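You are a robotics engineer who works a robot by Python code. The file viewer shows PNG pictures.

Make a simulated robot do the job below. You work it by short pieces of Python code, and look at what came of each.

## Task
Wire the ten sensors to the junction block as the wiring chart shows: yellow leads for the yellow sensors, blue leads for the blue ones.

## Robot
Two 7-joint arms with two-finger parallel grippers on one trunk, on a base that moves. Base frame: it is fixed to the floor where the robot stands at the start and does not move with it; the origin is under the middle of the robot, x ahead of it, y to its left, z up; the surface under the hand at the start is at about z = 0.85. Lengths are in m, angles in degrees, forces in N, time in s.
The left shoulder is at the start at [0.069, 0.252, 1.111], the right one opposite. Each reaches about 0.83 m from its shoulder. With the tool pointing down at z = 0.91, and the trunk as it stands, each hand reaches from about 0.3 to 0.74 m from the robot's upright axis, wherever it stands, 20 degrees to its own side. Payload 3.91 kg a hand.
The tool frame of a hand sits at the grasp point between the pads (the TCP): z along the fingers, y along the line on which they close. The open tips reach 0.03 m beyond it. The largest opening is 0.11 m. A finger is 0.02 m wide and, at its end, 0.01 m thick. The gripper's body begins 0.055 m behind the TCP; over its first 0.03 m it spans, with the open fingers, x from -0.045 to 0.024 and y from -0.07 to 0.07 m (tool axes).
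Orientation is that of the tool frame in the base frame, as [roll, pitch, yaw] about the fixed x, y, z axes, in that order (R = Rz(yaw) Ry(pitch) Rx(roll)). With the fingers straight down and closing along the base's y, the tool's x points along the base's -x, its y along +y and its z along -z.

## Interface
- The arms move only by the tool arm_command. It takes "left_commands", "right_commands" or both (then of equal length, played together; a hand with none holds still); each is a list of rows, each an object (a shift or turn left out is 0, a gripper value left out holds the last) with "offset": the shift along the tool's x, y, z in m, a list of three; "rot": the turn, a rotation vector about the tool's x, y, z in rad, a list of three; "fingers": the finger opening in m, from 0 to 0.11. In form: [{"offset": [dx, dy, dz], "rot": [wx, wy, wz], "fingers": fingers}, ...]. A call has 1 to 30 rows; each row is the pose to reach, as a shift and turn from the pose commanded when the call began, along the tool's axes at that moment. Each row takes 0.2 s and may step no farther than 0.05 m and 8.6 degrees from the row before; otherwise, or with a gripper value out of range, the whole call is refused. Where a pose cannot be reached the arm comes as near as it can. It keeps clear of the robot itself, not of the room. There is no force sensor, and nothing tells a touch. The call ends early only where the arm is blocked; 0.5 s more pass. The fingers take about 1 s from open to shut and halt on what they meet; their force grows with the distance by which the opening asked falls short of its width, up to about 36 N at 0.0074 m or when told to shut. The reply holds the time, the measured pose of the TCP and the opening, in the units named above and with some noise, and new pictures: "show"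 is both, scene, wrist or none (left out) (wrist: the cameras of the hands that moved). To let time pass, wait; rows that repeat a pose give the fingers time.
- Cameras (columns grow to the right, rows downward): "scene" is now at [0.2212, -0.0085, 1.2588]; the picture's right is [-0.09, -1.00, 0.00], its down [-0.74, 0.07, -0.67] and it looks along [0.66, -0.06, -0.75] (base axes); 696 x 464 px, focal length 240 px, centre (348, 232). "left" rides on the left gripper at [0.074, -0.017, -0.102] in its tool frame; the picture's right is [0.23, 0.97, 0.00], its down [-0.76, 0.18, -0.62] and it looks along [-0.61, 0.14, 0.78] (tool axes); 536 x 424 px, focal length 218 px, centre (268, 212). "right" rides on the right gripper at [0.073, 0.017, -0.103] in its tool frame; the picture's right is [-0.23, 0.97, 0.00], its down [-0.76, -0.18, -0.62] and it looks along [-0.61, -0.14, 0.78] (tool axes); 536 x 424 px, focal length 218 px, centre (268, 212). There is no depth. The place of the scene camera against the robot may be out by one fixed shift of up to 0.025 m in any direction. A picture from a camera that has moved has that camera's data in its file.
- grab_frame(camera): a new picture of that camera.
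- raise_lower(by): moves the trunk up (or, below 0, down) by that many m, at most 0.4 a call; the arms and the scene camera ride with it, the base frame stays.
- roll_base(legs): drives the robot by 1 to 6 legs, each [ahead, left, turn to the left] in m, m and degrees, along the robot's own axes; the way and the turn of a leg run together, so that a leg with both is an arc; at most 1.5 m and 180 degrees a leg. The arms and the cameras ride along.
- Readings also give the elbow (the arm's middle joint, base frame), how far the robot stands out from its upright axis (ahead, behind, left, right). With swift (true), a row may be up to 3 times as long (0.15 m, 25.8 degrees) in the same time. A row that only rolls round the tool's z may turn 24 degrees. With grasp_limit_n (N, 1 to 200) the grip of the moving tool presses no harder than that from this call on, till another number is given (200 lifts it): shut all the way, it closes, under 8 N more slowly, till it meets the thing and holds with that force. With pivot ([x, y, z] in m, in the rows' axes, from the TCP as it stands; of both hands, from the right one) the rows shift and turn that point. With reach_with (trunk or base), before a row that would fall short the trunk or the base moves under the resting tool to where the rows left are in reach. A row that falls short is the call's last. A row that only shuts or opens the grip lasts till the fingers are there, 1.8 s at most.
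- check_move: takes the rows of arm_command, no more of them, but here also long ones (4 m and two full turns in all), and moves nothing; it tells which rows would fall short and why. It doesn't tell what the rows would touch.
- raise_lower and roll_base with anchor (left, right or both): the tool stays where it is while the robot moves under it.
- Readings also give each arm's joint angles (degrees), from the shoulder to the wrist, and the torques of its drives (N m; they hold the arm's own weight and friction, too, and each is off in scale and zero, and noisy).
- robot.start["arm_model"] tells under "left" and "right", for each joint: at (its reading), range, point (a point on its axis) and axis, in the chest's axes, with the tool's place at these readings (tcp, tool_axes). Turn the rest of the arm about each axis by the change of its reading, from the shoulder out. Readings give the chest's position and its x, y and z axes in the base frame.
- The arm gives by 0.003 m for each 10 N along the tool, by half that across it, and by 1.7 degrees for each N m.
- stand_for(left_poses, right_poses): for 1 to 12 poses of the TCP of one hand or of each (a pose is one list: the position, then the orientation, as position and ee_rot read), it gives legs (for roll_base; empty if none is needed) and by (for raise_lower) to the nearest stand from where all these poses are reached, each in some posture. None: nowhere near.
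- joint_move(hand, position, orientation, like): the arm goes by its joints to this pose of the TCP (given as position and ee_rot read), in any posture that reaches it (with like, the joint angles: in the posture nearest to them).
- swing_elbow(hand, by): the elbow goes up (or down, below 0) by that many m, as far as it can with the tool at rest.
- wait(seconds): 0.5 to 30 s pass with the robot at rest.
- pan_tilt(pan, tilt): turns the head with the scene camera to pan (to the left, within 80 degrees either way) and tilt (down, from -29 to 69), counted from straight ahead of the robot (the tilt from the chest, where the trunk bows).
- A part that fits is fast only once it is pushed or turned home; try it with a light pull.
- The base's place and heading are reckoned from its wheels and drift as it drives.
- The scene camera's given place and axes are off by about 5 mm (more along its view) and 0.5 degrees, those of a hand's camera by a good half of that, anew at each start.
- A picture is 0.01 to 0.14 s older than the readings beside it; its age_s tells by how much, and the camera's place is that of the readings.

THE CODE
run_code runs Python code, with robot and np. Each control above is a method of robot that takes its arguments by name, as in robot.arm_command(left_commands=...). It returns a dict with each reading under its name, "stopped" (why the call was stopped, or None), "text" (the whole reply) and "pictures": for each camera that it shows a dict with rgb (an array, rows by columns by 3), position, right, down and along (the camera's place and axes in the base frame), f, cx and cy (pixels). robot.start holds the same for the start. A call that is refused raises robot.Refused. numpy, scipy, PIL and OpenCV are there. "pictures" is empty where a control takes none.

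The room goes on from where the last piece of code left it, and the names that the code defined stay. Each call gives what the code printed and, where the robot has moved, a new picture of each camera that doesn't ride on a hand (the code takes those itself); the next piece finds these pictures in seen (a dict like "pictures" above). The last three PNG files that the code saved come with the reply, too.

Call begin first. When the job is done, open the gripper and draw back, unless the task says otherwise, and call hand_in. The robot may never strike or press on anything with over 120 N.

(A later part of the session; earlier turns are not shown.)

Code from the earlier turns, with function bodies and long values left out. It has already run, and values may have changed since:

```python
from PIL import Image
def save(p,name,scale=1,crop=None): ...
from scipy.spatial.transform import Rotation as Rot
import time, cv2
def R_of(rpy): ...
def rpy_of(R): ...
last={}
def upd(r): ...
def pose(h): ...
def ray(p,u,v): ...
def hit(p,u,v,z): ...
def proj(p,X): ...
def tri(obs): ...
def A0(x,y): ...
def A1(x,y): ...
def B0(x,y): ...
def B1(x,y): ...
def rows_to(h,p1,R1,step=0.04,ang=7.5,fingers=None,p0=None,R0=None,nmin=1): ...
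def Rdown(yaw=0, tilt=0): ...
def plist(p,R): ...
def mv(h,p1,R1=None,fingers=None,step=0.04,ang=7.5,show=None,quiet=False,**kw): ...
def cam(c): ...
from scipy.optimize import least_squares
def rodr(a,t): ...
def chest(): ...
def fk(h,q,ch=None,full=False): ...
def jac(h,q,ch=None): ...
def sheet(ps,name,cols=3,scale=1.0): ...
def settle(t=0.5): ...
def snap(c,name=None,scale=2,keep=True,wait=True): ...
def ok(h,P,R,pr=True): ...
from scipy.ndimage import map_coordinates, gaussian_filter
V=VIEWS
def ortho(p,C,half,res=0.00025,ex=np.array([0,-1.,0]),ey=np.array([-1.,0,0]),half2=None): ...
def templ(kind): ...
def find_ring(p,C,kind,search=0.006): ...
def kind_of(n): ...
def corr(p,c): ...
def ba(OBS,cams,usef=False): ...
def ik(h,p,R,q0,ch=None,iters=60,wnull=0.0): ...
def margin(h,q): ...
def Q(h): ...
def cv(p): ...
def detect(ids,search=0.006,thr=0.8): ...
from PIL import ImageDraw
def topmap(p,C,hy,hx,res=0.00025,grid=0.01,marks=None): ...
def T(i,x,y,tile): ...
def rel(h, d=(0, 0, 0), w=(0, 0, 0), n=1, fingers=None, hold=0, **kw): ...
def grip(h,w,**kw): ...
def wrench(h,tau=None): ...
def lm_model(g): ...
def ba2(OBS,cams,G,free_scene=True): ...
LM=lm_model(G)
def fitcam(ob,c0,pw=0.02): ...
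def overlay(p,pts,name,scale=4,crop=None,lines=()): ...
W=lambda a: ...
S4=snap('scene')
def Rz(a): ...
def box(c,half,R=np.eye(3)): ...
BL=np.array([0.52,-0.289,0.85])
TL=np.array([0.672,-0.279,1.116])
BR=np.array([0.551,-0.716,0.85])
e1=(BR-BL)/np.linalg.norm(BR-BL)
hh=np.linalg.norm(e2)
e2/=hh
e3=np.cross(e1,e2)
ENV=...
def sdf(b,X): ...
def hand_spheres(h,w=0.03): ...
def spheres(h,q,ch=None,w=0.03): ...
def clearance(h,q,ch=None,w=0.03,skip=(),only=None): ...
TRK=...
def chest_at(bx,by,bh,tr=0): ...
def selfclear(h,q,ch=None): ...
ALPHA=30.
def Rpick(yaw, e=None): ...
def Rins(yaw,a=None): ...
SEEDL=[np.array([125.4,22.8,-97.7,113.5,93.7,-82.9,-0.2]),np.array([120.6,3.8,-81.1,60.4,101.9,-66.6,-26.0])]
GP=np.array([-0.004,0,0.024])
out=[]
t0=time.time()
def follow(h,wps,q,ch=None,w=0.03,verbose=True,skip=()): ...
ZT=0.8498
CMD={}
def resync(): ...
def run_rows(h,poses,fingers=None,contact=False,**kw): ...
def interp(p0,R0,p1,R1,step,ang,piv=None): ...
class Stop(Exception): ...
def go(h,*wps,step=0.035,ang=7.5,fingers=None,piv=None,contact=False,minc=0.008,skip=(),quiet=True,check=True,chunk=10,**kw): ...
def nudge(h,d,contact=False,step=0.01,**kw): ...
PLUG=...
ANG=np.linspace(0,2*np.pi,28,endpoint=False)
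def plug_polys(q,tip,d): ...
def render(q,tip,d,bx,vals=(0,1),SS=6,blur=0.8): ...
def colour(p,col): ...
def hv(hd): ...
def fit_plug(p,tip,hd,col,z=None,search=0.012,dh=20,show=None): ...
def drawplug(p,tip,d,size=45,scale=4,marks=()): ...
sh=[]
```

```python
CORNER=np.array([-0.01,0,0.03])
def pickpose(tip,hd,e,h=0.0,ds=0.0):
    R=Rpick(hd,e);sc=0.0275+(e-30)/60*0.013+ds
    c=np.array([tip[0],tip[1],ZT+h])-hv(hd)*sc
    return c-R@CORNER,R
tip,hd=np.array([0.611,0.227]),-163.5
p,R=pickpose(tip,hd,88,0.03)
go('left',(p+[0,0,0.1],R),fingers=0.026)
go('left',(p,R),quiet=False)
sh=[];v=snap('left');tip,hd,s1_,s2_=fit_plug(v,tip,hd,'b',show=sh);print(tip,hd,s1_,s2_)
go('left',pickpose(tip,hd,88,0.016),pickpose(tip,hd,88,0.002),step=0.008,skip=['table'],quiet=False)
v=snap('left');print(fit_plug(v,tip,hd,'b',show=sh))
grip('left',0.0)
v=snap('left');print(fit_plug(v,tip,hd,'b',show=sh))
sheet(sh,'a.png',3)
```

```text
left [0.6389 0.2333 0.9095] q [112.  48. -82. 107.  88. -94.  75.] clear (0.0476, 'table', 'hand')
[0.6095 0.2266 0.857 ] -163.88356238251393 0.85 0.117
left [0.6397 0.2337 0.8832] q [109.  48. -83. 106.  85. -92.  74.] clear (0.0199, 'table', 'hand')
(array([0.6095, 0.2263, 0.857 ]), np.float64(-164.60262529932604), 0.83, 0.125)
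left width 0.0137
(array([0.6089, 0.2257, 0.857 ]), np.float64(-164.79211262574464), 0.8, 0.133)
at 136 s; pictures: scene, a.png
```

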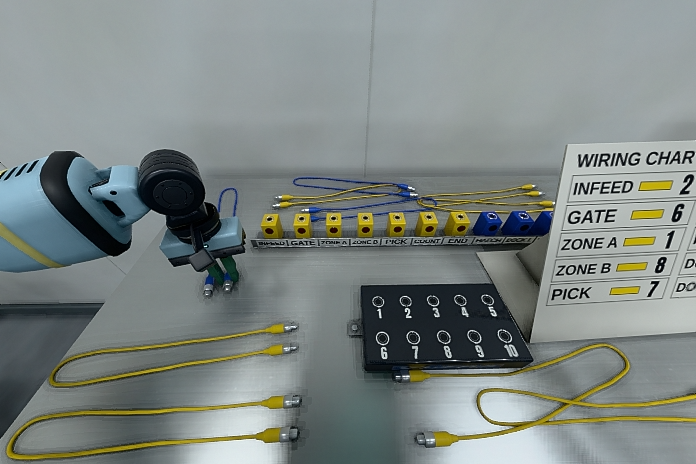

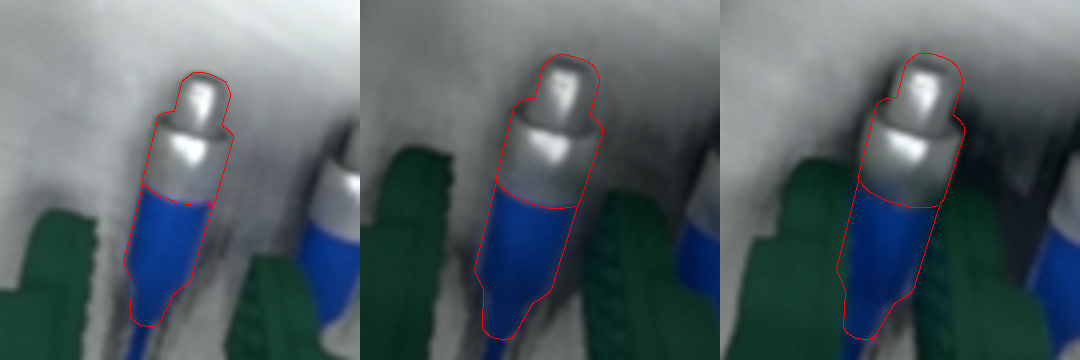

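```python
st=np.array([0.635,0.04]);sh=[]
go('left',pickpose(tip,hd,88,0.025),step=0.015,skip=['table'])
go('left',pickpose(st,-90,88,0.025),step=0.025,quiet=False)
go('left',pickpose(st,-90,88,0.002),step=0.01,skip=['table'])
grip('left',0.022)
v=snap('left');r_=fit_plug(v,st,-90,'b',show=sh);print(r_)
go('left',pickpose(r_[0],r_[1],60,0.003),pickpose(r_[0],r_[1],30,0.003),piv=CORNER,skip=['table'],ang=6,quiet=False)
v=snap('left','b.png',2);r_=fit_plug(v,r_[0],r_[1],'b',show=sh);print(r_)
sheet(sh,'a.png',3)
```

```text
left [0.6352 0.0696 0.9053] q [111.  25. -83. 101.  84. -93. 165.] clear (0.0427, 'table', 'hand')
left width 0.0224
(array([0.6313, 0.0394, 0.857 ]), np.float64(-96.8363028853263), 0.79, 0.173)
left [0.6375 0.0875 0.875 ] q [ 80.  43. -60.  99. 113. -59. 118.] clear (0.0133, 'sensors', 'hand')
(array([0.6292, 0.0402, 0.857 ]), np.float64(-96.17540827647409), 0.77, 0.114)
at 145 s; pictures: scene, b.png, a.png
```

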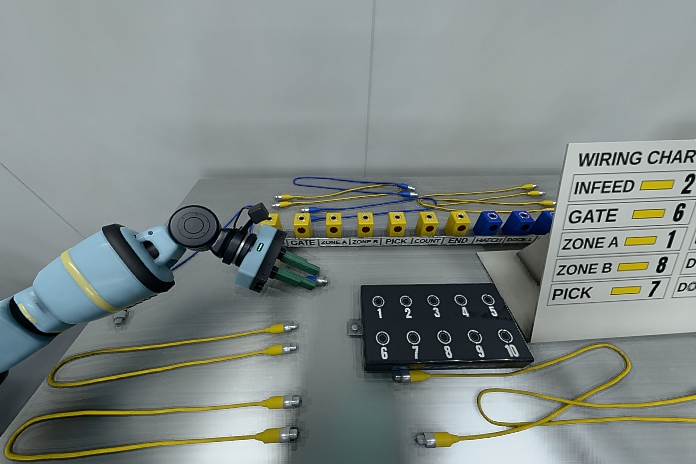

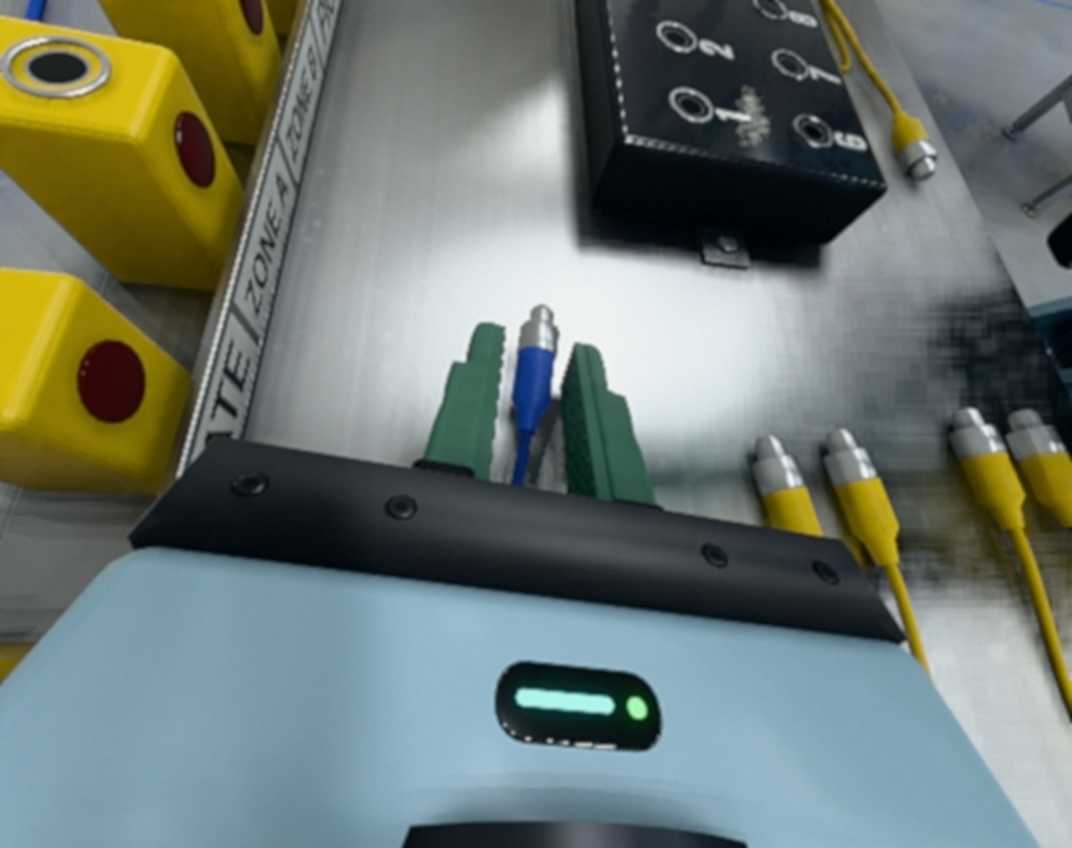

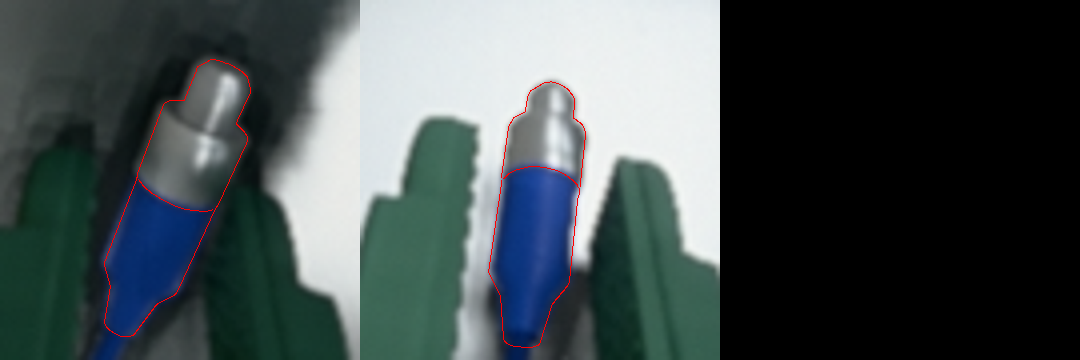

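```python
tip,hd=r_[0],r_[1];sh=[]
go('left',pickpose(tip,hd,30,0.002),skip=['table','sensors'])
print(last['left_joint torques'],pose('left')[0],CMD['left'][0])
for k in range(3):
    nudge('left',[0,0,-0.001],contact=True);print(last['left_joint torques'],pose('left')[0],CMD['left'][0])
grip('left',0.0)
v0=snap('left');r_=fit_plug(v0,tip,hd,'b',show=sh);print(r_)
def to_cam(p,X,d):
    q=cv(p);A=np.stack([q['right'],q['down'],q['along']],1);return A.T@(X-q['position']),A.T@d
def from_cam(p,Xc,dc):
    q=cv(p);A=np.stack([q['right'],q['down'],q['along']],1);return q['position']+A@Xc,A@dc
HELD=to_cam(v0,r_[0],hv(r_[1]));tp,tR=v0['tool']['left'];print(HELD,'tool',tR.T@(r_[0]-tp),tR.T@hv(r_[1]))
nudge('left',[0,0,0.03]);v=snap('left');sh.append(drawplug(v,*from_cam(v,*HELD)));print(last['left_grip_width'])
nudge('left',[0,0,0.08],step=0.025);v=snap('left');sh.append(drawplug(v,*from_cam(v,*HELD)))
sheet(sh,'a.png',3)
```

```text
[14.2, 3.44, 8.46, 3.25, 0.53, 0.31, 0.1] [0.6352 0.0881 0.8753] [0.6346 0.0884 0.8754]
[14.26, 2.98, 8.33, 2.89, 0.44, 0.28, 0.1] [0.6336 0.0888 0.8739] [0.6346 0.0884 0.8744]
[14.16, 4.0, 7.99, 2.54, 0.39, 0.23, 0.05] [0.6349 0.0884 0.8739] [0.6346 0.0884 0.8734]
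[13.7, 2.17, 6.84, 2.43, 0.12, 0.31, 0.14] [0.635  0.0884 0.8739] [0.6346 0.0884 0.8724]
left width 0.0133
(array([0.6289, 0.039 , 0.857 ]), np.float64(-96.95393524423649), 0.79, 0.154)
(array([ 0.0029, -0.0452,  0.1669]), array([ 0.1281, -0.9159,  0.3805])) tool [0.0102 0.0001 0.0514] [0.5    0.0094 0.866 ]
0.0132
at 151 s; pictures: scene, a.png
```

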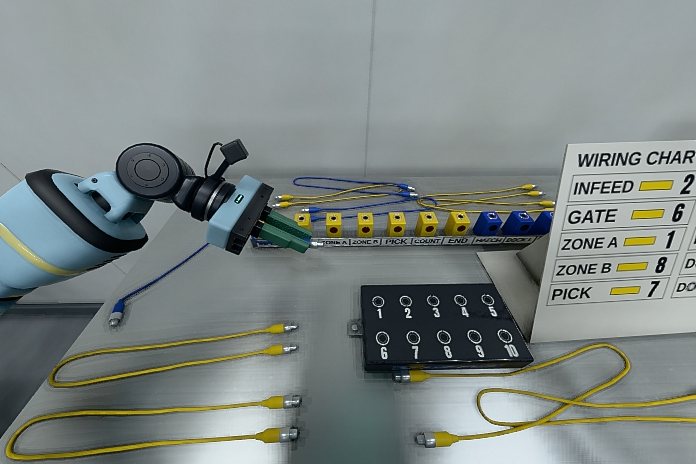

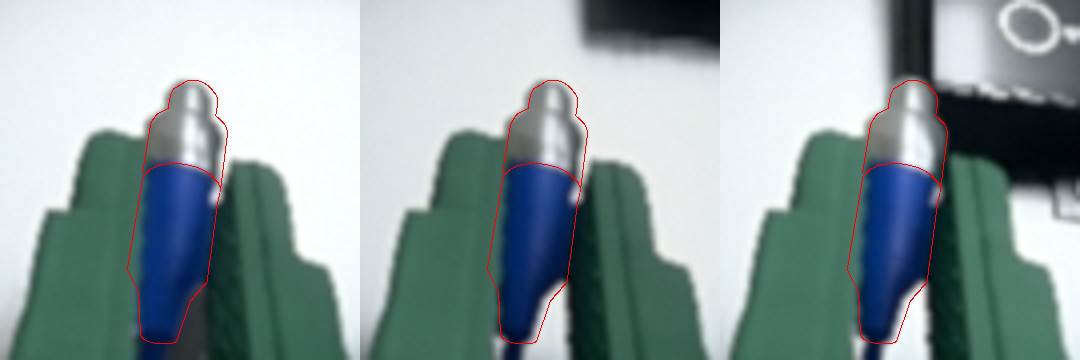

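```python
sh=[]
go('left',([0.62,0.06,1.0],Rdown(84,-25)),([0.61,0.04,1.0],Rdown(40,0)),([0.6,0.02,1.0],Rdown(-30,15)),([0.58,-0.02,1.0],Rins(-85)),quiet=False)
v=snap('left','b.png',2);sh.append(drawplug(v,*from_cam(v,*HELD)));X,d=from_cam(v,*HELD);print(X,d)
s=snap('scene');sh.append(drawplug(s,X,d,30,6));sheet(sh,'a.png',3)
```

```text
left [ 0.5811 -0.0192  0.9989] q [113.  26. -74. 114.  90. -74.   2.] clear (0.1003, 'block', 'hand')
[ 0.5844 -0.0369  0.9481] [ 0.0087 -0.0013 -1.    ]
at 159 s; pictures: scene, b.png, a.png
```

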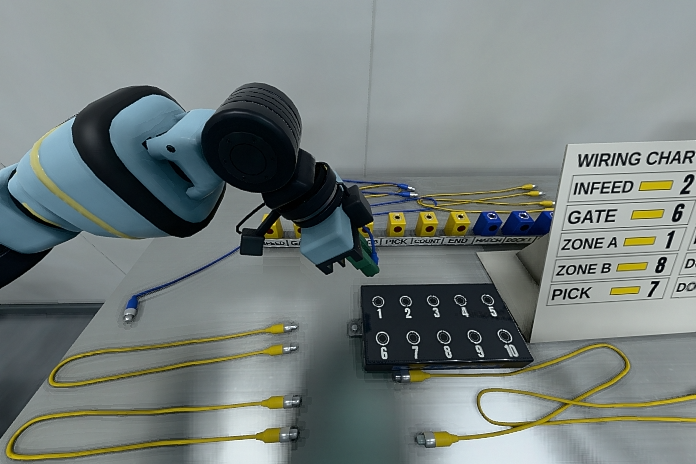

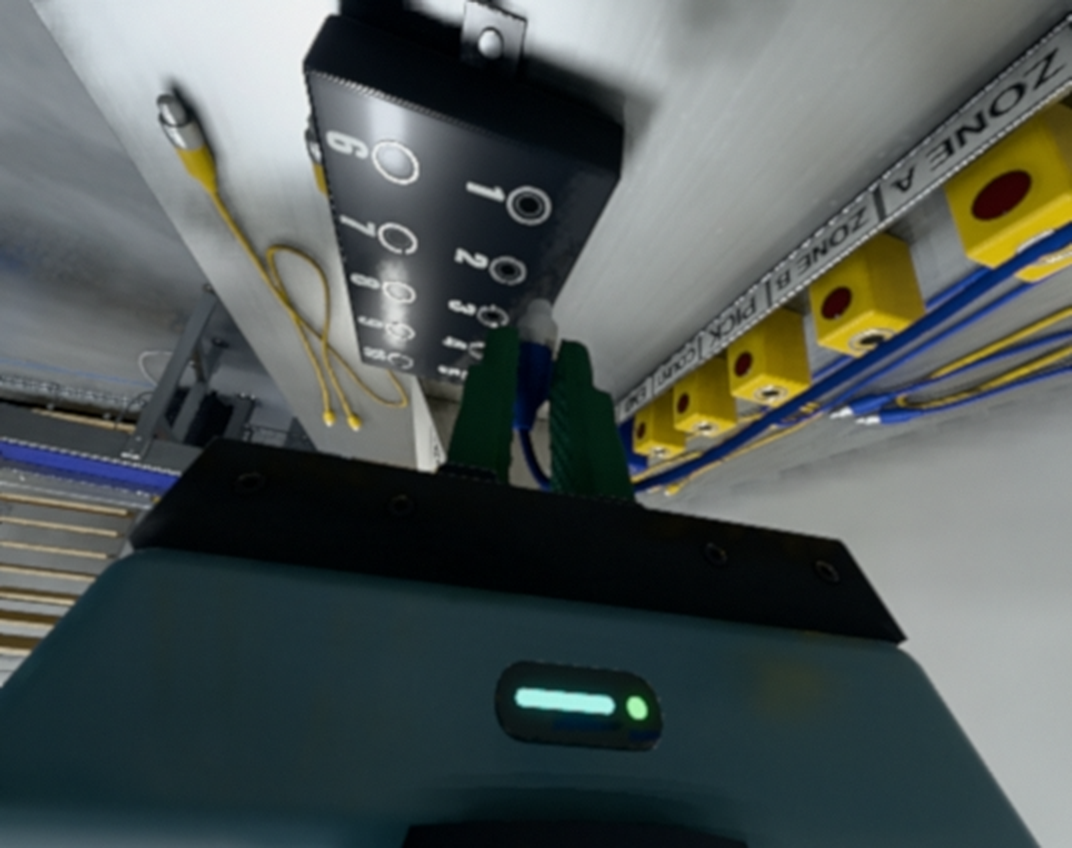

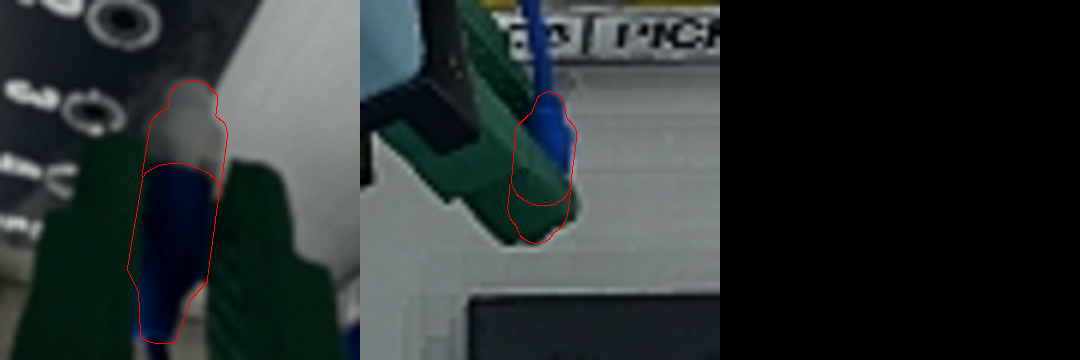

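```python
def locate(p,names=None,search=0.004,prior=0.001,thr=None,pr=True,D0=None):
    q=cv(p);ob=[]
    if D0 is not None: q['position']=q['position']+D0
    for n in (names or LM):
        if n in USED: continue
        if np.linalg.norm(LM[n]-q['position'])>(0.6 if p['cam']=='scene' else 0.33): continue
        kd=kind_of(n);f=find_ring(q,LM[n],kd,search)
        if f and f[2]>(thr or (0.93 if kd=='yellow' else 0.72)): ob.append((n,f[1],f[2]))
    def rs(D):
        qq=dict(q);qq['position']=q['position']+D
        return np.r_[np.ravel([(proj(qq,LM[n])-uv)/0.12 for n,uv,_ in ob]),D/prior]
    s=least_squares(rs,np.zeros(3),loss='soft_l1',f_scale=1.5,x_scale=0.001)
    r=s.fun[:-3].reshape(-1,2)*0.12;D=s.x+(0 if D0 is None else D0)
    if pr: print(' rings',['%s %.2f %.1f'%(n,sc,np.linalg.norm(e)) for (n,_,sc),e in zip(ob,r)],'D',(D*1000).round(1))
    return D,ob
USED=set()
def tip_tool(h='left'):
    # plug tip and axis in the tool frame, from its place in the camera
    return MOUNT[h][0]+MOUNT[h][1]@HELD[0],MOUNT[h][1]@HELD[1]
def mount(h):
    ps=[];Rs=[]
    for p in V:
        if p['cam']==h and 'tool' in p and p['id']>2:
            q=cv(p);tp,tR=p['tool'][h];ps.append(tR.T@(q['position']-tp));Rs.append(tR.T@np.stack([q['right'],q['down'],q['along']],1))
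    print('mount spread',np.std(ps,0)*1000,len(ps));return np.mean(ps,0),Rot.from_matrix(np.array(Rs)).mean().as_matrix()
MOUNT={'left':mount('left')};print(MOUNT,tip_tool())
def inspose(n,yaw,dz,h='left'):
    t,d=tip_tool(h);R=Rins(yaw);w=np.cross(R@d,[0,0,-1.]);R=Rot.from_rotvec(w).as_matrix()@R
    return LM[n]+[0,0,dz]-R@t,R
def look(n,h='left',sh=None,pr=True):
    v=snap(h);D,ob=locate(v,pr=pr);X,d=from_cam(v,*HELD);e=X+D-LM[n]
    print(' tip-socket mm',(e*1000).round(1),'axis',d.round(3),'tq',last[h+'_joint torques'])
    if sh is not None: sh.append(drawplug(v,X,d,marks=[LM[n]-D]))
    return e,v
sh=[]
go('left',inspose('p9',-85,0.05),quiet=False)
go('left',inspose('p9',-85,0.02),step=0.02,quiet=False)
e,v=look('p9',sh=sh);save(v,'b.png',2)
nudge('left',[-e[0],-e[1],0.006-e[2]]);e,v=look('p9',sh=sh)
sheet(sh,'a.png',3)
```

```text
mount spread [0.7272 0.8526 0.8424] 31
{'left': (array([ 0.0756, -0.017 , -0.1063]), array([[ 0.2335, -0.7637, -0.6019],
       [ 0.9723,  0.1837,  0.1442],
       [ 0.0005, -0.6189,  0.7855]]))} (array([0.0103, 0.0016, 0.0527]), array([0.5003, 0.0112, 0.8658]))
left [ 0.5151 -0.1732  0.9895] q [115.  -0. -79. 104.  80. -73.  19.] clear (0.0884, 'block', 'hand')
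left [ 0.5144 -0.1726  0.9576] q [112.   0. -82. 104.  77. -71.  19.] clear (0.058, 'block', 'hand')
 rings ['p2 0.89 0.1', 'p3 0.93 0.1', 'p4 0.86 0.2', 'p8 0.90 0.1', 'p9 0.89 0.1'] D [-1.3 -0.8  0. ]
 tip-socket mm [ 0.6  0.7 20.1] axis [-0.     0.001 -1.   ] tq [15.5, -0.25, 9.16, 0.18, -0.27, 0.33, 0.15]
 rings ['p2 0.89 0.1', 'p3 0.93 0.1', 'p4 0.85 0.2', 'p8 0.82 0.4', 'p9 0.78 0.1'] D [-0.4  0.7 -0.1]
 tip-socket mm [-0.3 -0.4  6.2] axis [ 0.  0. -1.] tq [15.65, -1.09, 8.71, 0.58, -0.32, 0.38, 0.13]
at 164 s; pictures: scene, b.png, a.png
```

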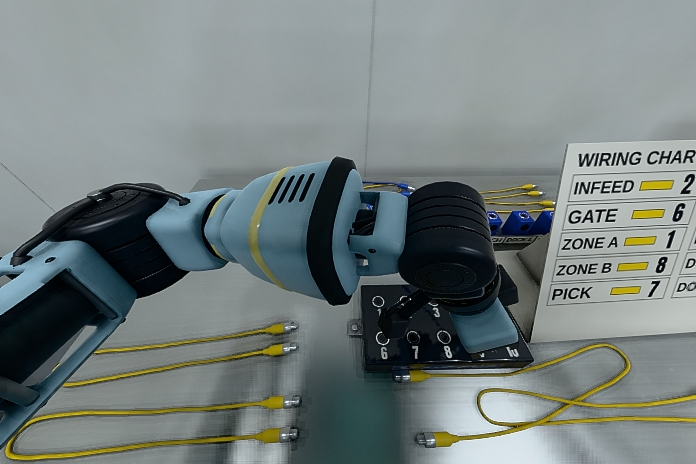

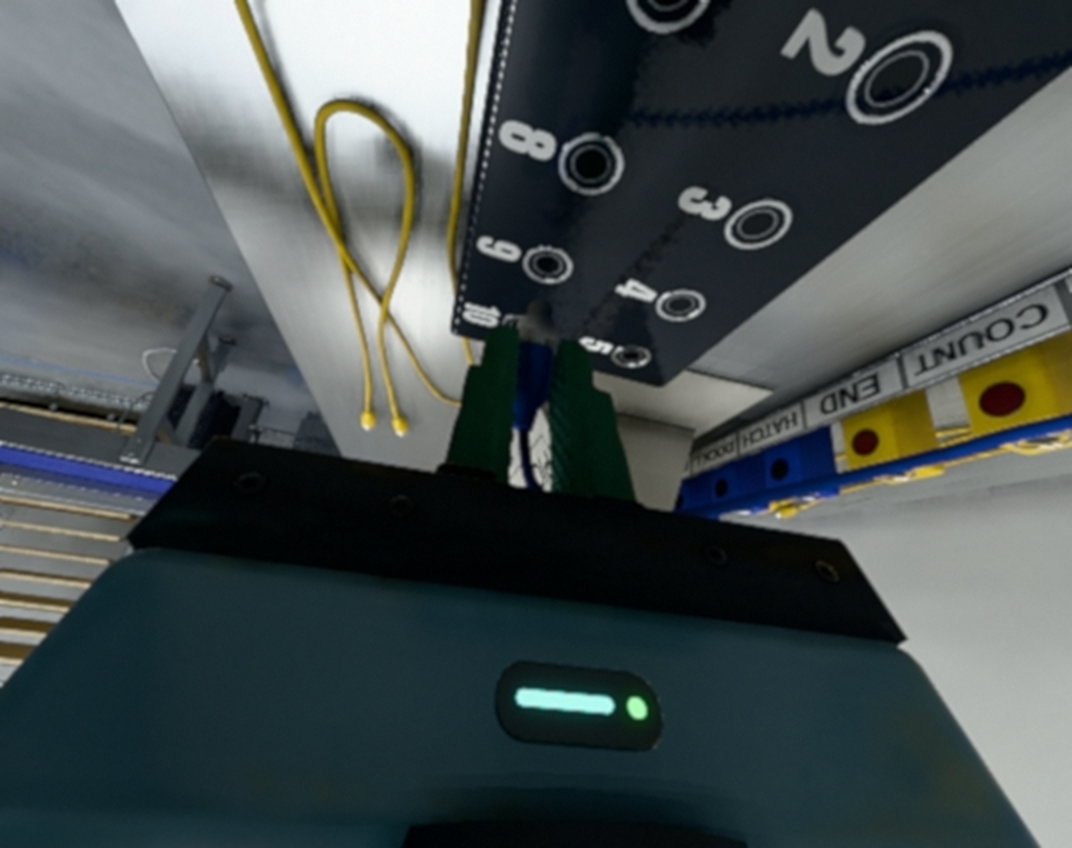

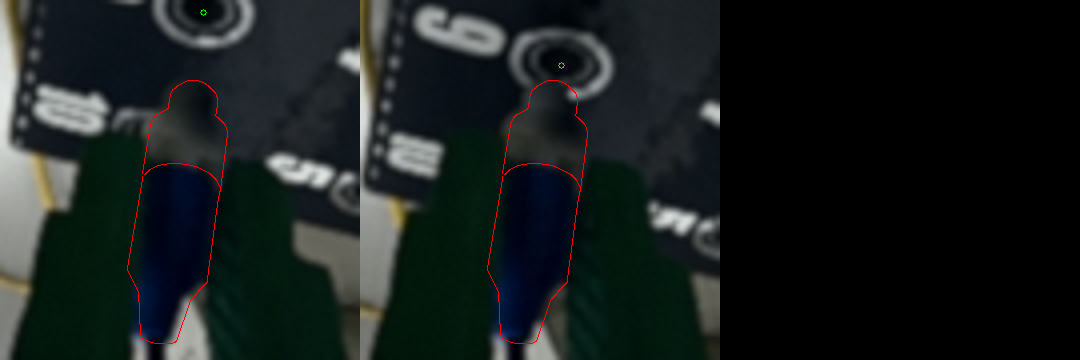

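```python
TQS=np.array([0.3,0.4,0.25,0.2,0.06,0.06,0.04])
def tq(h): return np.array(last[h+'_joint torques'])
def tq_avg(h,n=3):
    a=[tq(h)]
    for _ in range(n-1): settle();a.append(tq(h))
    return np.mean(a,0)
def force(h,t0,t=None):
    J,p,R,P_=jac(h,Q(h));tp=p+R@tip_tool(h)[0];_,_,P_,A=fk(h,Q(h),None,True);Jv=np.cross(A,tp-P_)
    t=tq(h) if t is None else t
    return -np.linalg.lstsq(Jv/TQS[:,None],(t-t0)/TQS,rcond=None)[0]
t0=tq_avg('left');sh=[]
nudge('left',[0.0007,0.0003,-0.004],contact=True);dz=0.0022
for k in range(12):
    v=snap('left',keep=False,wait=False);D,ob=locate(v,['p2','p3','p4','p8'],pr=False);X,d=from_cam(v,*HELD);e=X+D-LM['p9'];F=force('left',t0)
    print('cmd %.1f'%(dz*1000),'tip',(e*1000).round(1),'F',F.round(1),last['left_ee_rot'],last['left_grip_width'])
    if k%2==0: sh.append(drawplug(v,X,d,marks=[LM['p9']-D],scale=3))
    if F[2]>10: break
    nudge('left',[0,0,-0.0015],contact=True);dz-=0.0015
sh.append(drawplug(v,X,d,marks=[LM['p9']-D],scale=3));sheet(sh,'a.png',4)
```

```text
cmd 2.2 tip [0.7 0.6 2.2] F [-0.2 -0.1  0.4] [-179.2, 30.0, 95.2] 0.0132
cmd 0.7 tip [0.7 0.6 0.9] F [-0.3  0.8  0.7] [-179.2, 30.0, 95.4] 0.0132
cmd -0.8 tip [ 0.7  0.5 -0.6] F [-0.3  0.6  0.7] [-179.2, 30.0, 95.3] 0.0132
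cmd -2.3 tip [ 0.7  0.5 -2.1] F [-0.   0.5  0.7] [-179.2, 30.0, 95.3] 0.0132
cmd -3.8 tip [ 1.  -0.3 -2.7] F [ 0.6 -1.1  1.9] [-179.3, 30.3, 95.3] 0.0134
cmd -5.3 tip [ 1.1 -0.4 -3.6] F [ 2.  -2.1  3. ] [-179.4, 30.4, 95.2] 0.0131
cmd -6.8 tip [ 1.2 -0.5 -4.2] F [ 1.8 -0.9  6.9] [-179.5, 30.4, 95.3] 0.0131
cmd -8.3 tip [ 1.2 -0.5 -4.4] F [ 1.6 -0.9  7.3] [-179.5, 30.4, 95.3] 0.0131
cmd -9.8 tip [ 1.1 -0.4 -5.7] F [ 2.6 -2.2  7.6] [-179.6, 30.7, 95.3] 0.0131
cmd -11.3 tip [ 1.1 -0.4 -6.2] F [ 2.  -1.2 10.3] [-179.6, 30.7, 95.3] 0.0131
at 169 s; pictures: scene, a.png
```

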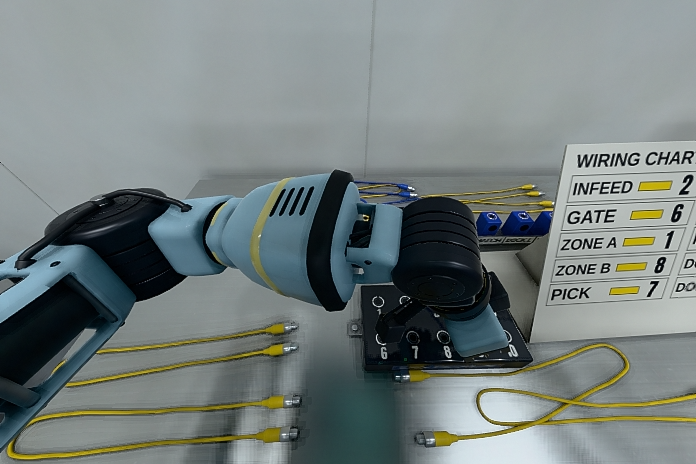

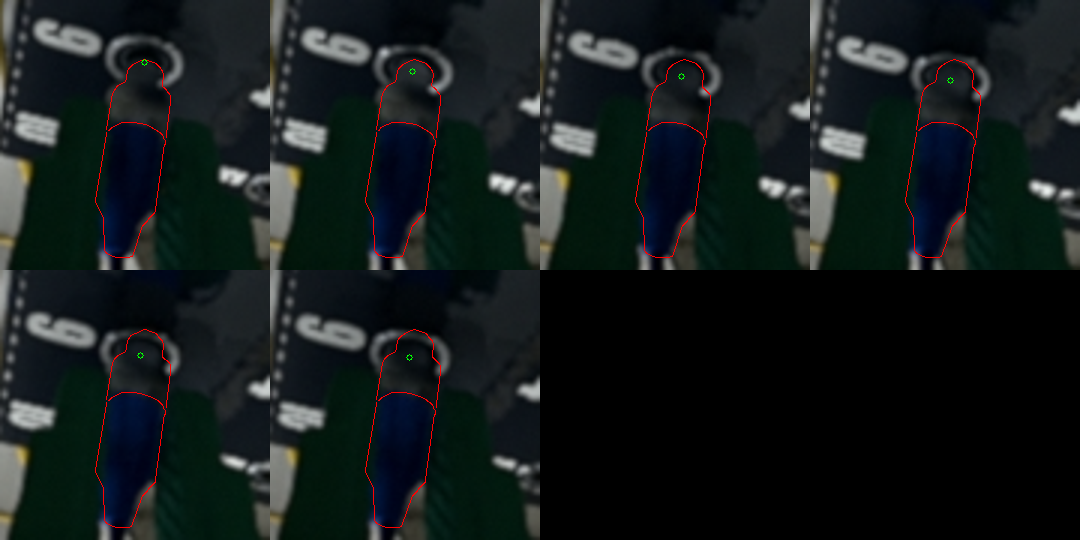

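```python
sh=[]
nudge('left',[0.0005,-0.0006,-0.001],contact=True);dz-=0.001
for k in range(10):
    v=snap('left',keep=False,wait=False);D,ob=locate(v,['p2','p3','p4','p8'],pr=False);X,d=from_cam(v,*HELD);e=X+D-LM['p9'];F=force('left',t0)
    print('cmd %.1f'%(dz*1000),'tip',(e*1000).round(1),'F',F.round(1),last['left_ee_rot'],last['left_grip_width'])
    if k%2==0: sh.append(drawplug(v,X,d,marks=[LM['p9']-D],scale=3))
    if F[2]>26: break
    nudge('left',[0,0,-0.0015],contact=True);dz-=0.0015
sh.append(drawplug(v,X,d,marks=[LM['p9']-D],scale=3));sheet(sh,'a.png',4)
```

```text
cmd -12.3 tip [ 1.1 -0.4 -6.9] F [ 1.  -0.7 11.1] [-179.2, 30.6, 95.4] 0.0131
cmd -13.8 tip [ 1.1 -0.4 -6.9] F [ 0.1  2.9 15. ] [-179.2, 30.5, 95.4] 0.0131
cmd -15.3 tip [  1.2  -0.5 -10.9] F [ 1.2 -0.1  9.5] [-179.3, 30.5, 95.3] 0.0131
cmd -16.8 tip [  1.2  -0.5 -10.9] F [ 0.5  2.  14.2] [-179.3, 30.5, 95.4] 0.0131
cmd -18.3 tip [  1.1  -0.5 -10.9] F [ 0.9  2.2 16.3] [-179.3, 30.5, 95.4] 0.0131
cmd -19.8 tip [  1.1  -0.5 -10.9] F [ 0.6  1.9 19.1] [-179.5, 30.8, 95.2] 0.0131
cmd -21.3 tip [  1.1  -0.5 -10.9] F [ 0.8  2.3 21.3] [-179.5, 30.9, 95.2] 0.0131
cmd -22.8 tip [  1.1  -0.6 -11.1] F [ 0.4  2.7 25.5] [-179.7, 31.1, 95.1] 0.0131
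cmd -24.3 tip [  1.1  -0.8 -11. ] F [ 0.8  0.2 26.3] [-179.7, 31.3, 95.3] 0.0131
at 173 s; pictures: scene, a.png
```

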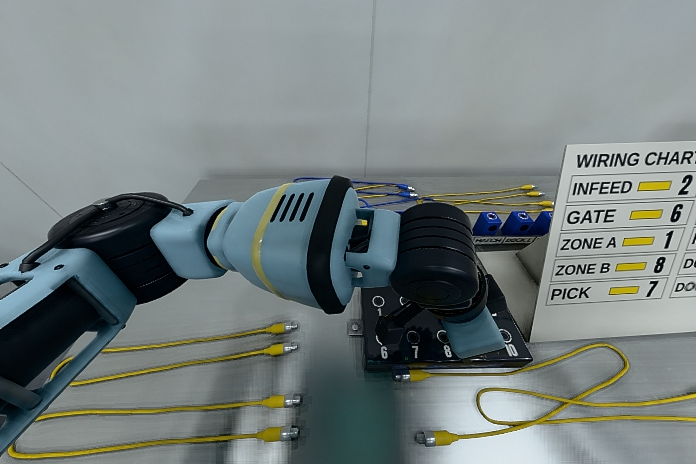

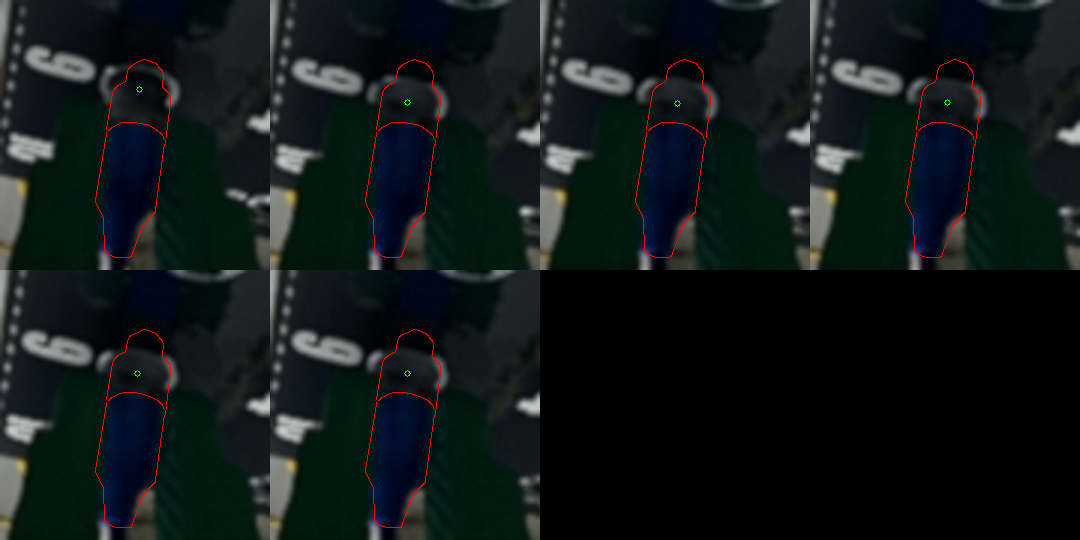

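```python
def meas(n,names,h='left',label=''):
    v=snap(h,keep=False,wait=False);D,ob=locate(v,names,pr=False);X,d=from_cam(v,*HELD);e=X+D-LM[n];F=force(h,t0)
    print(label,'tip',(e*1000).round(1),'F',F.round(1),len(ob));return e,F,v
nm=['p2','p3','p4','p8']
nudge('left',[0,0,0.0134],contact=True,step=0.005);meas('p9',nm,label='neutral')
nudge('left',[0,0,0.0015],contact=True);meas('p9',nm,label='+1.5')
nudge('left',[0,0,0.0015],contact=True);meas('p9',nm,label='+3')
nudge('left',[0,0,-0.006],contact=True);meas('p9',nm,label='-3')
nudge('left',[0,0,0.002],contact=True);meas('p9',nm,label='-1')
grip('left',0.03);USED.add('p9')
p,R=CMD['left'];go('left',(p+R@[0.005,0,-0.04],R),step=0.015);a=snap('left')
p,R=CMD['left'];go('left',(p+[0,0.05,0.05],R),step=0.02);b=snap('left')
go('left',([0.55,0.2,1.1],Rins(-85)),quiet=False)
sheet([a['rgb'][:280],b['rgb'][:280]],'a.png',2,1.5)
```

```text
neutral tip [  1.2  -0.8 -11.4] F [ 2.9 -4.4  0.3] 4
+1.5 tip [  1.1  -0.7 -11.3] F [ 1.1 -5.  -4.4] 4
+3 tip [  1.1  -0.7 -11.4] F [ 2.3 -4.4 -5.1] 4
-3 tip [  1.3  -0.9 -11.4] F [ 2.5 -1.3  7.3] 4
-1 tip [  1.2  -0.8 -11.4] F [ 1.4 -3.9  2. ] 4
left width 0.0299
left [0.5485 0.201  1.0987] q [115.  60. -55. 122. 116. -89. -17.] clear (0.193, 'table', 'upper')
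at 182 s; pictures: scene, a.png
```

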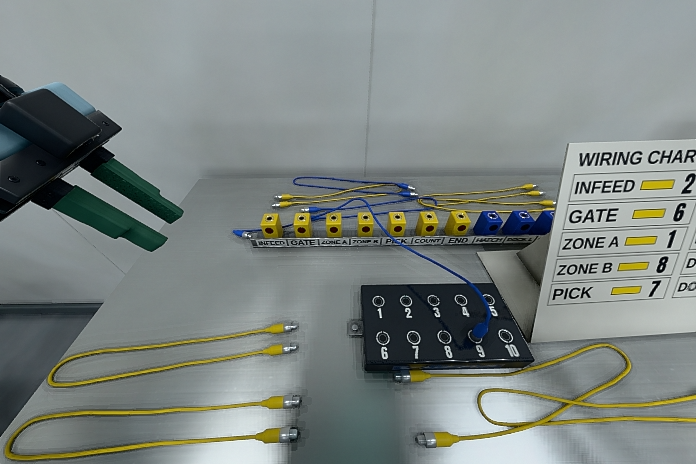

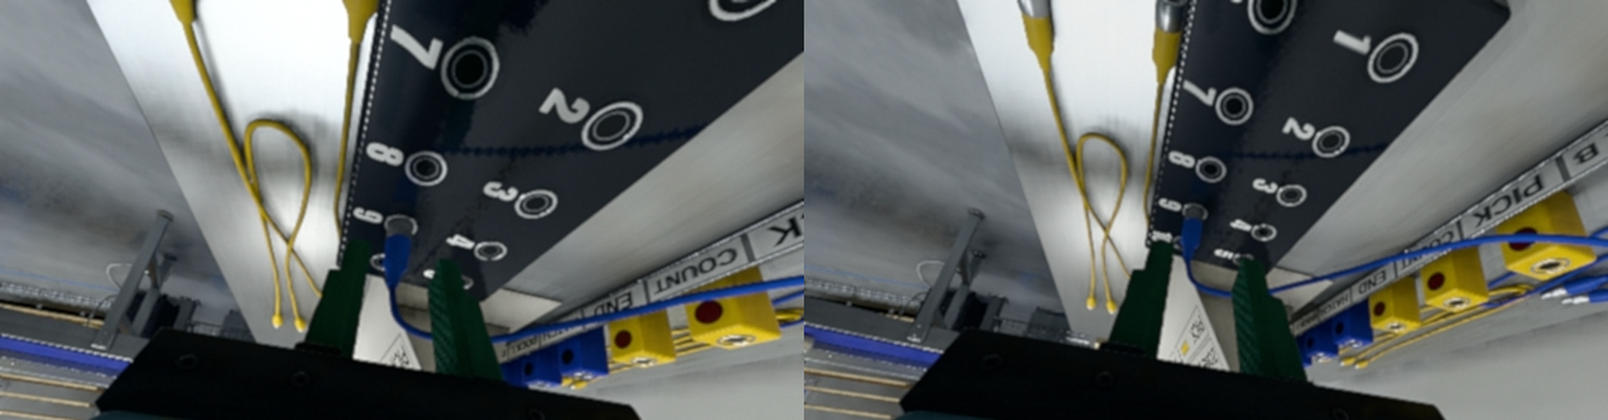

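```python
s=snap('scene');save(s,'a.png',4,(215,165,515,350));print(hit(cv(s),243,234,.857))
go('left',([0.70,0.18,1.05],Rdown(-50,10)),([0.78,0.18,0.98],Rdown(-20,0)),quiet=False)
v=snap('left');Image.fromarray(topmap(v,[0.80,0.14,0.857],0.17,0.10,0.0004,0.02)).save('b.png')
```

```text
[0.7588 0.243  0.857 ]
left [0.7798 0.1802 0.979 ] q [ 120.   23.  -80.   65.   86. -100.   21.] clear (0.0561, 'sensors', 'hand')
at 187 s; pictures: scene, a.png, b.png
```

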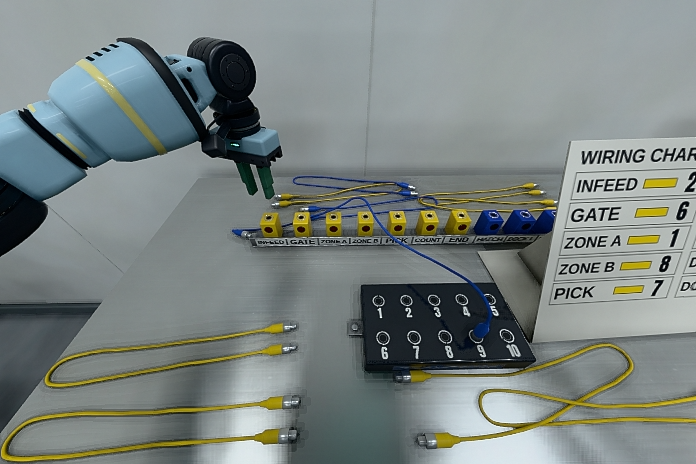

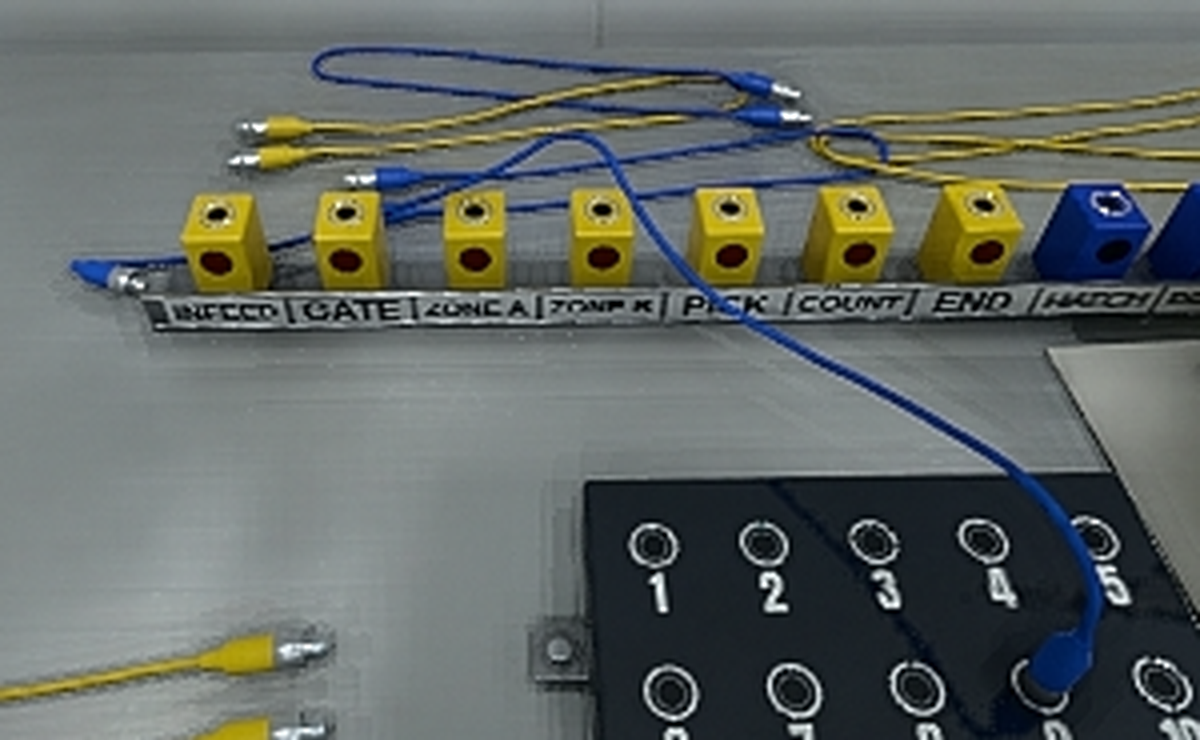

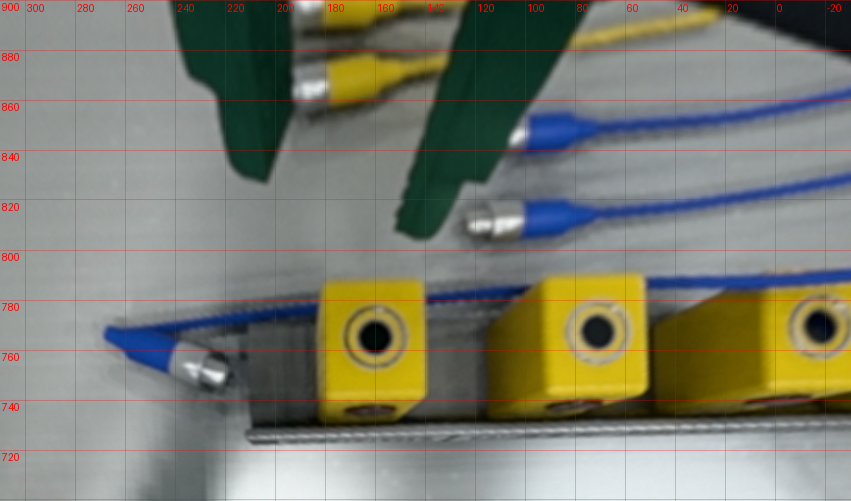

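```python
sh=[];tip,hd,a_,b_=fit_plug(v,[0.749,0.218],-110,'b',show=sh);print(tip,hd,a_,b_)
p,R=pickpose(tip,hd,88,0.035,-0.012)
go('left',(p+[0,0,0.07],R),fingers=0.021,quiet=False)
go('left',(p,R),quiet=False,minc=0.002)
v=snap('left');tip,hd,a_,b_=fit_plug(v,tip,hd,'b',show=sh,search=0.005,dh=8);print(tip,hd,a_,b_)
sheet(sh,'a.png',3)
```

```text
[0.7514 0.219  0.857 ] -107.71155112881392 0.69 0.152
left [0.7577 0.2378 0.9857] q [ 118.   34.  -76.   74.   87. -102.  112.] clear (0.0735, 'sensors', 'hand')
left [0.7568 0.2374 0.9145] q [112.  35. -79.  76.  84. -95. 112.] clear (0.0333, 'sensors', 'hand')
[0.7491 0.2207 0.857 ] -110.17638877382718 0.74 0.111
at 192 s; pictures: scene, a.png
```

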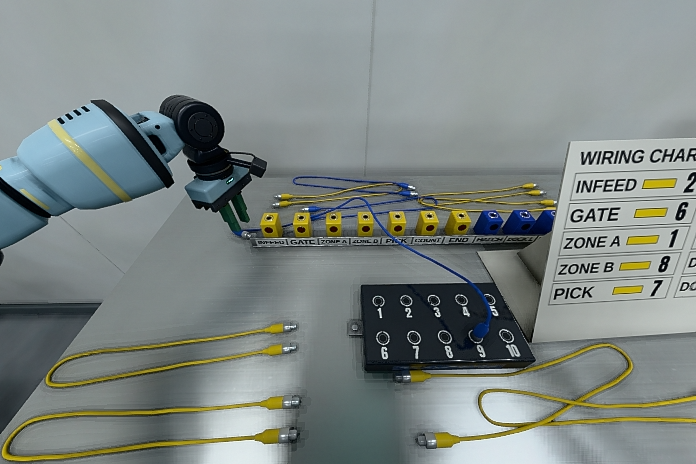

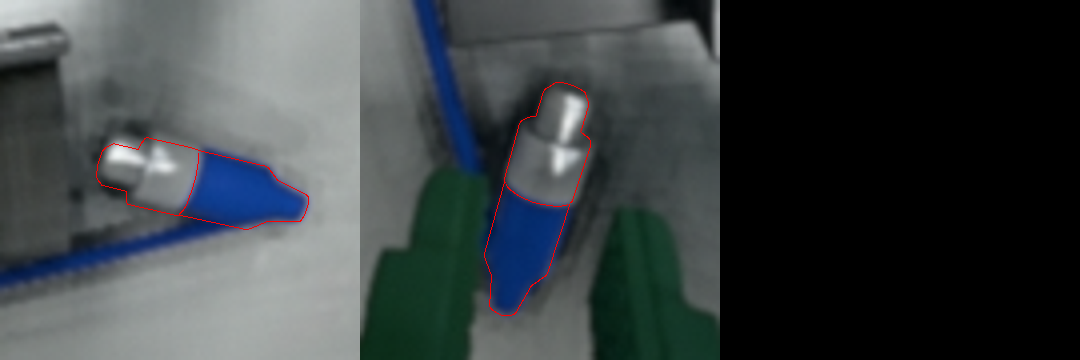

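```python
go('left',pickpose(tip,hd,88,0.02,-0.012),pickpose(tip,hd,88,0.0045,-0.012),step=0.008,skip=['table'],minc=0)
grip('left',0.0);a=snap('left')
p,R=CMD['left'];go('left',(p+[0,0.005,0.06],R),([0.72,0.22,1.08],R),step=0.02)
b=snap('scene');c=snap('left')
go('left',([0.6,0.24,1.05],R),step=0.025)
d_=snap('left')
sheet([a['rgb'][:280],c['rgb'][:280],d_['rgb'][:280],b['rgb'][90:370,50:586]],'a.png',2,1.4)
```

```text
left width 0.0135
at 201 s; pictures: scene, a.png
```

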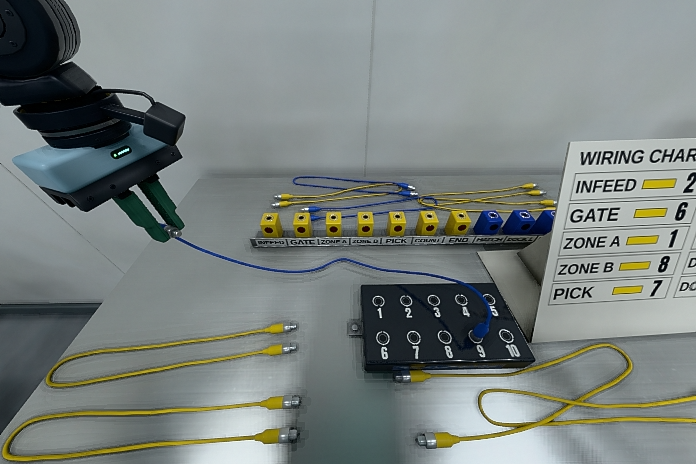

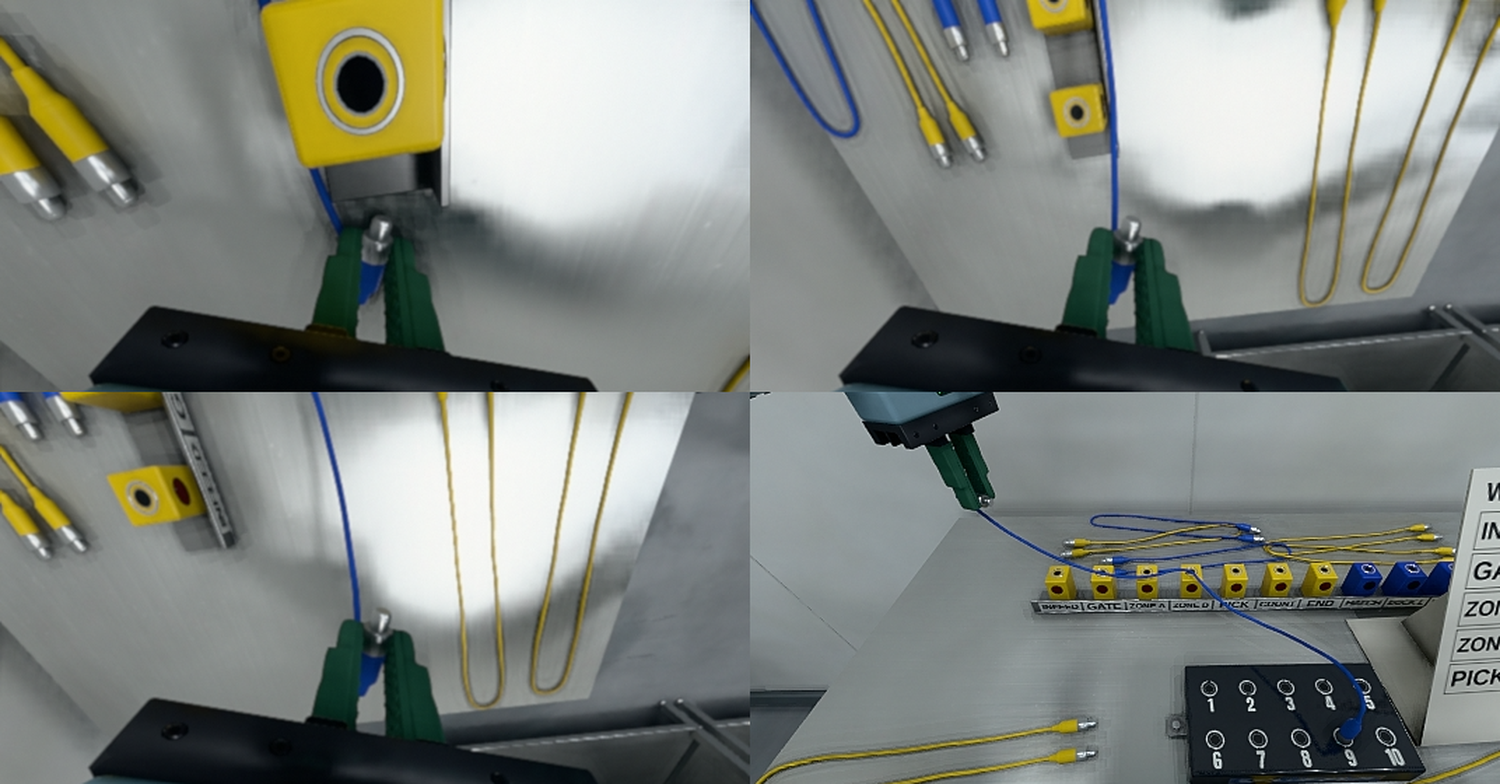

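```python
go('left',([0.62,0.22,0.98],Rdown(0,0)),([0.62,0.24,0.96],Rdown(-90,0)),quiet=False)
b=snap('scene')
for st_,hd_ in [([0.68,0.2],-10),([0.69,0.18],-25),([0.69,0.2],5)]:
    follow('left',[pickpose(st_,hd_,88,0.03),pickpose(st_,hd_,88,0.003),pickpose(st_,hd_,60,0.003),pickpose(st_,hd_,30,0.003)],Q('left'),skip=['table']);print()
    ws=[pickpose(st_,hd_,88,0.03),pickpose(st_,hd_,88,0.003),pickpose(st_,hd_,30,0.003)];pc,Rc=CMD['left']
    print(robot.check_move(left_commands=[{'offset':[float(x) for x in Rc.T@(p-pc)],'rot':[float(x) for x in Rot.from_matrix(Rc.T@R).as_rotvec()]} for p,R in ws])['text'])
```

```text
left [0.62   0.2397 0.9597] q [122.  51. -86. 112.  94. -95. -29.] clear (0.0977, 'table', 'hand')
[0.649 0.205 0.91 ] True (0.0663, 'sensors', 'hand') 20 0.196 [ 117.   45.  -89.  107.   87.  -89. -128.]
[0.649 0.205 0.883] True (0.0605, 'sensors', 'hand') 28 0.207 [ 115.   45.  -90.  107.   84.  -87. -128.]
[0.64  0.207 0.884] True (0.071, 'sensors', 'hand') 16 0.161 [ 111.   55.  -92.  128.   53.  -73. -112.]
[0.632 0.208 0.876] True (0.0797, 'sensors', 'hand') 6 0.138 [ 97.  61. -96. 138.   2. -68. -93.]

every row is in reach
[0.662 0.193 0.91 ] True (0.0487, 'sensors', 'hand') 20 0.197 [ 117.   42.  -88.  103.   87.  -89. -143.]
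[0.662 0.193 0.883] True (0.0487, 'sensors', 'hand') 28 0.21 [ 115.   42.  -90.  103.   85.  -86. -144.]
[0.653 0.197 0.884] True (0.0518, 'sensors', 'hand') 21 0.18 [ 109.   56.  -89.  123.   59.  -66. -132.]
[0.646 0.2   0.876] True (0.0606, 'sensors', 'hand') 11 0.172 [  91.   65.  -87.  133.   10.  -46. -109.]

every row is in reach
[0.659 0.197 0.91 ] True (0.0525, 'sensors', 'hand') 20 0.197 [ 118.   42.  -89.  104.   87.  -90. -113.]
[0.659 0.197 0.883] True (0.0525, 'sensors', 'hand') 28 0.208 [ 115.   42.  -90.  104.   84.  -87. -113.]
[0.65  0.196 0.884] True (0.0556, 'sensors', 'hand') 19 0.155 [114.  48. -95. 125.  52. -81. -94.]
[0.642 0.196 0.876] True (0.0645, 'sensors', 'hand') 9 0.13 [ 106.   48. -106.  135.    6.  -89.  -78.]

every row is in reach
at 207 s; pictures: scene
```

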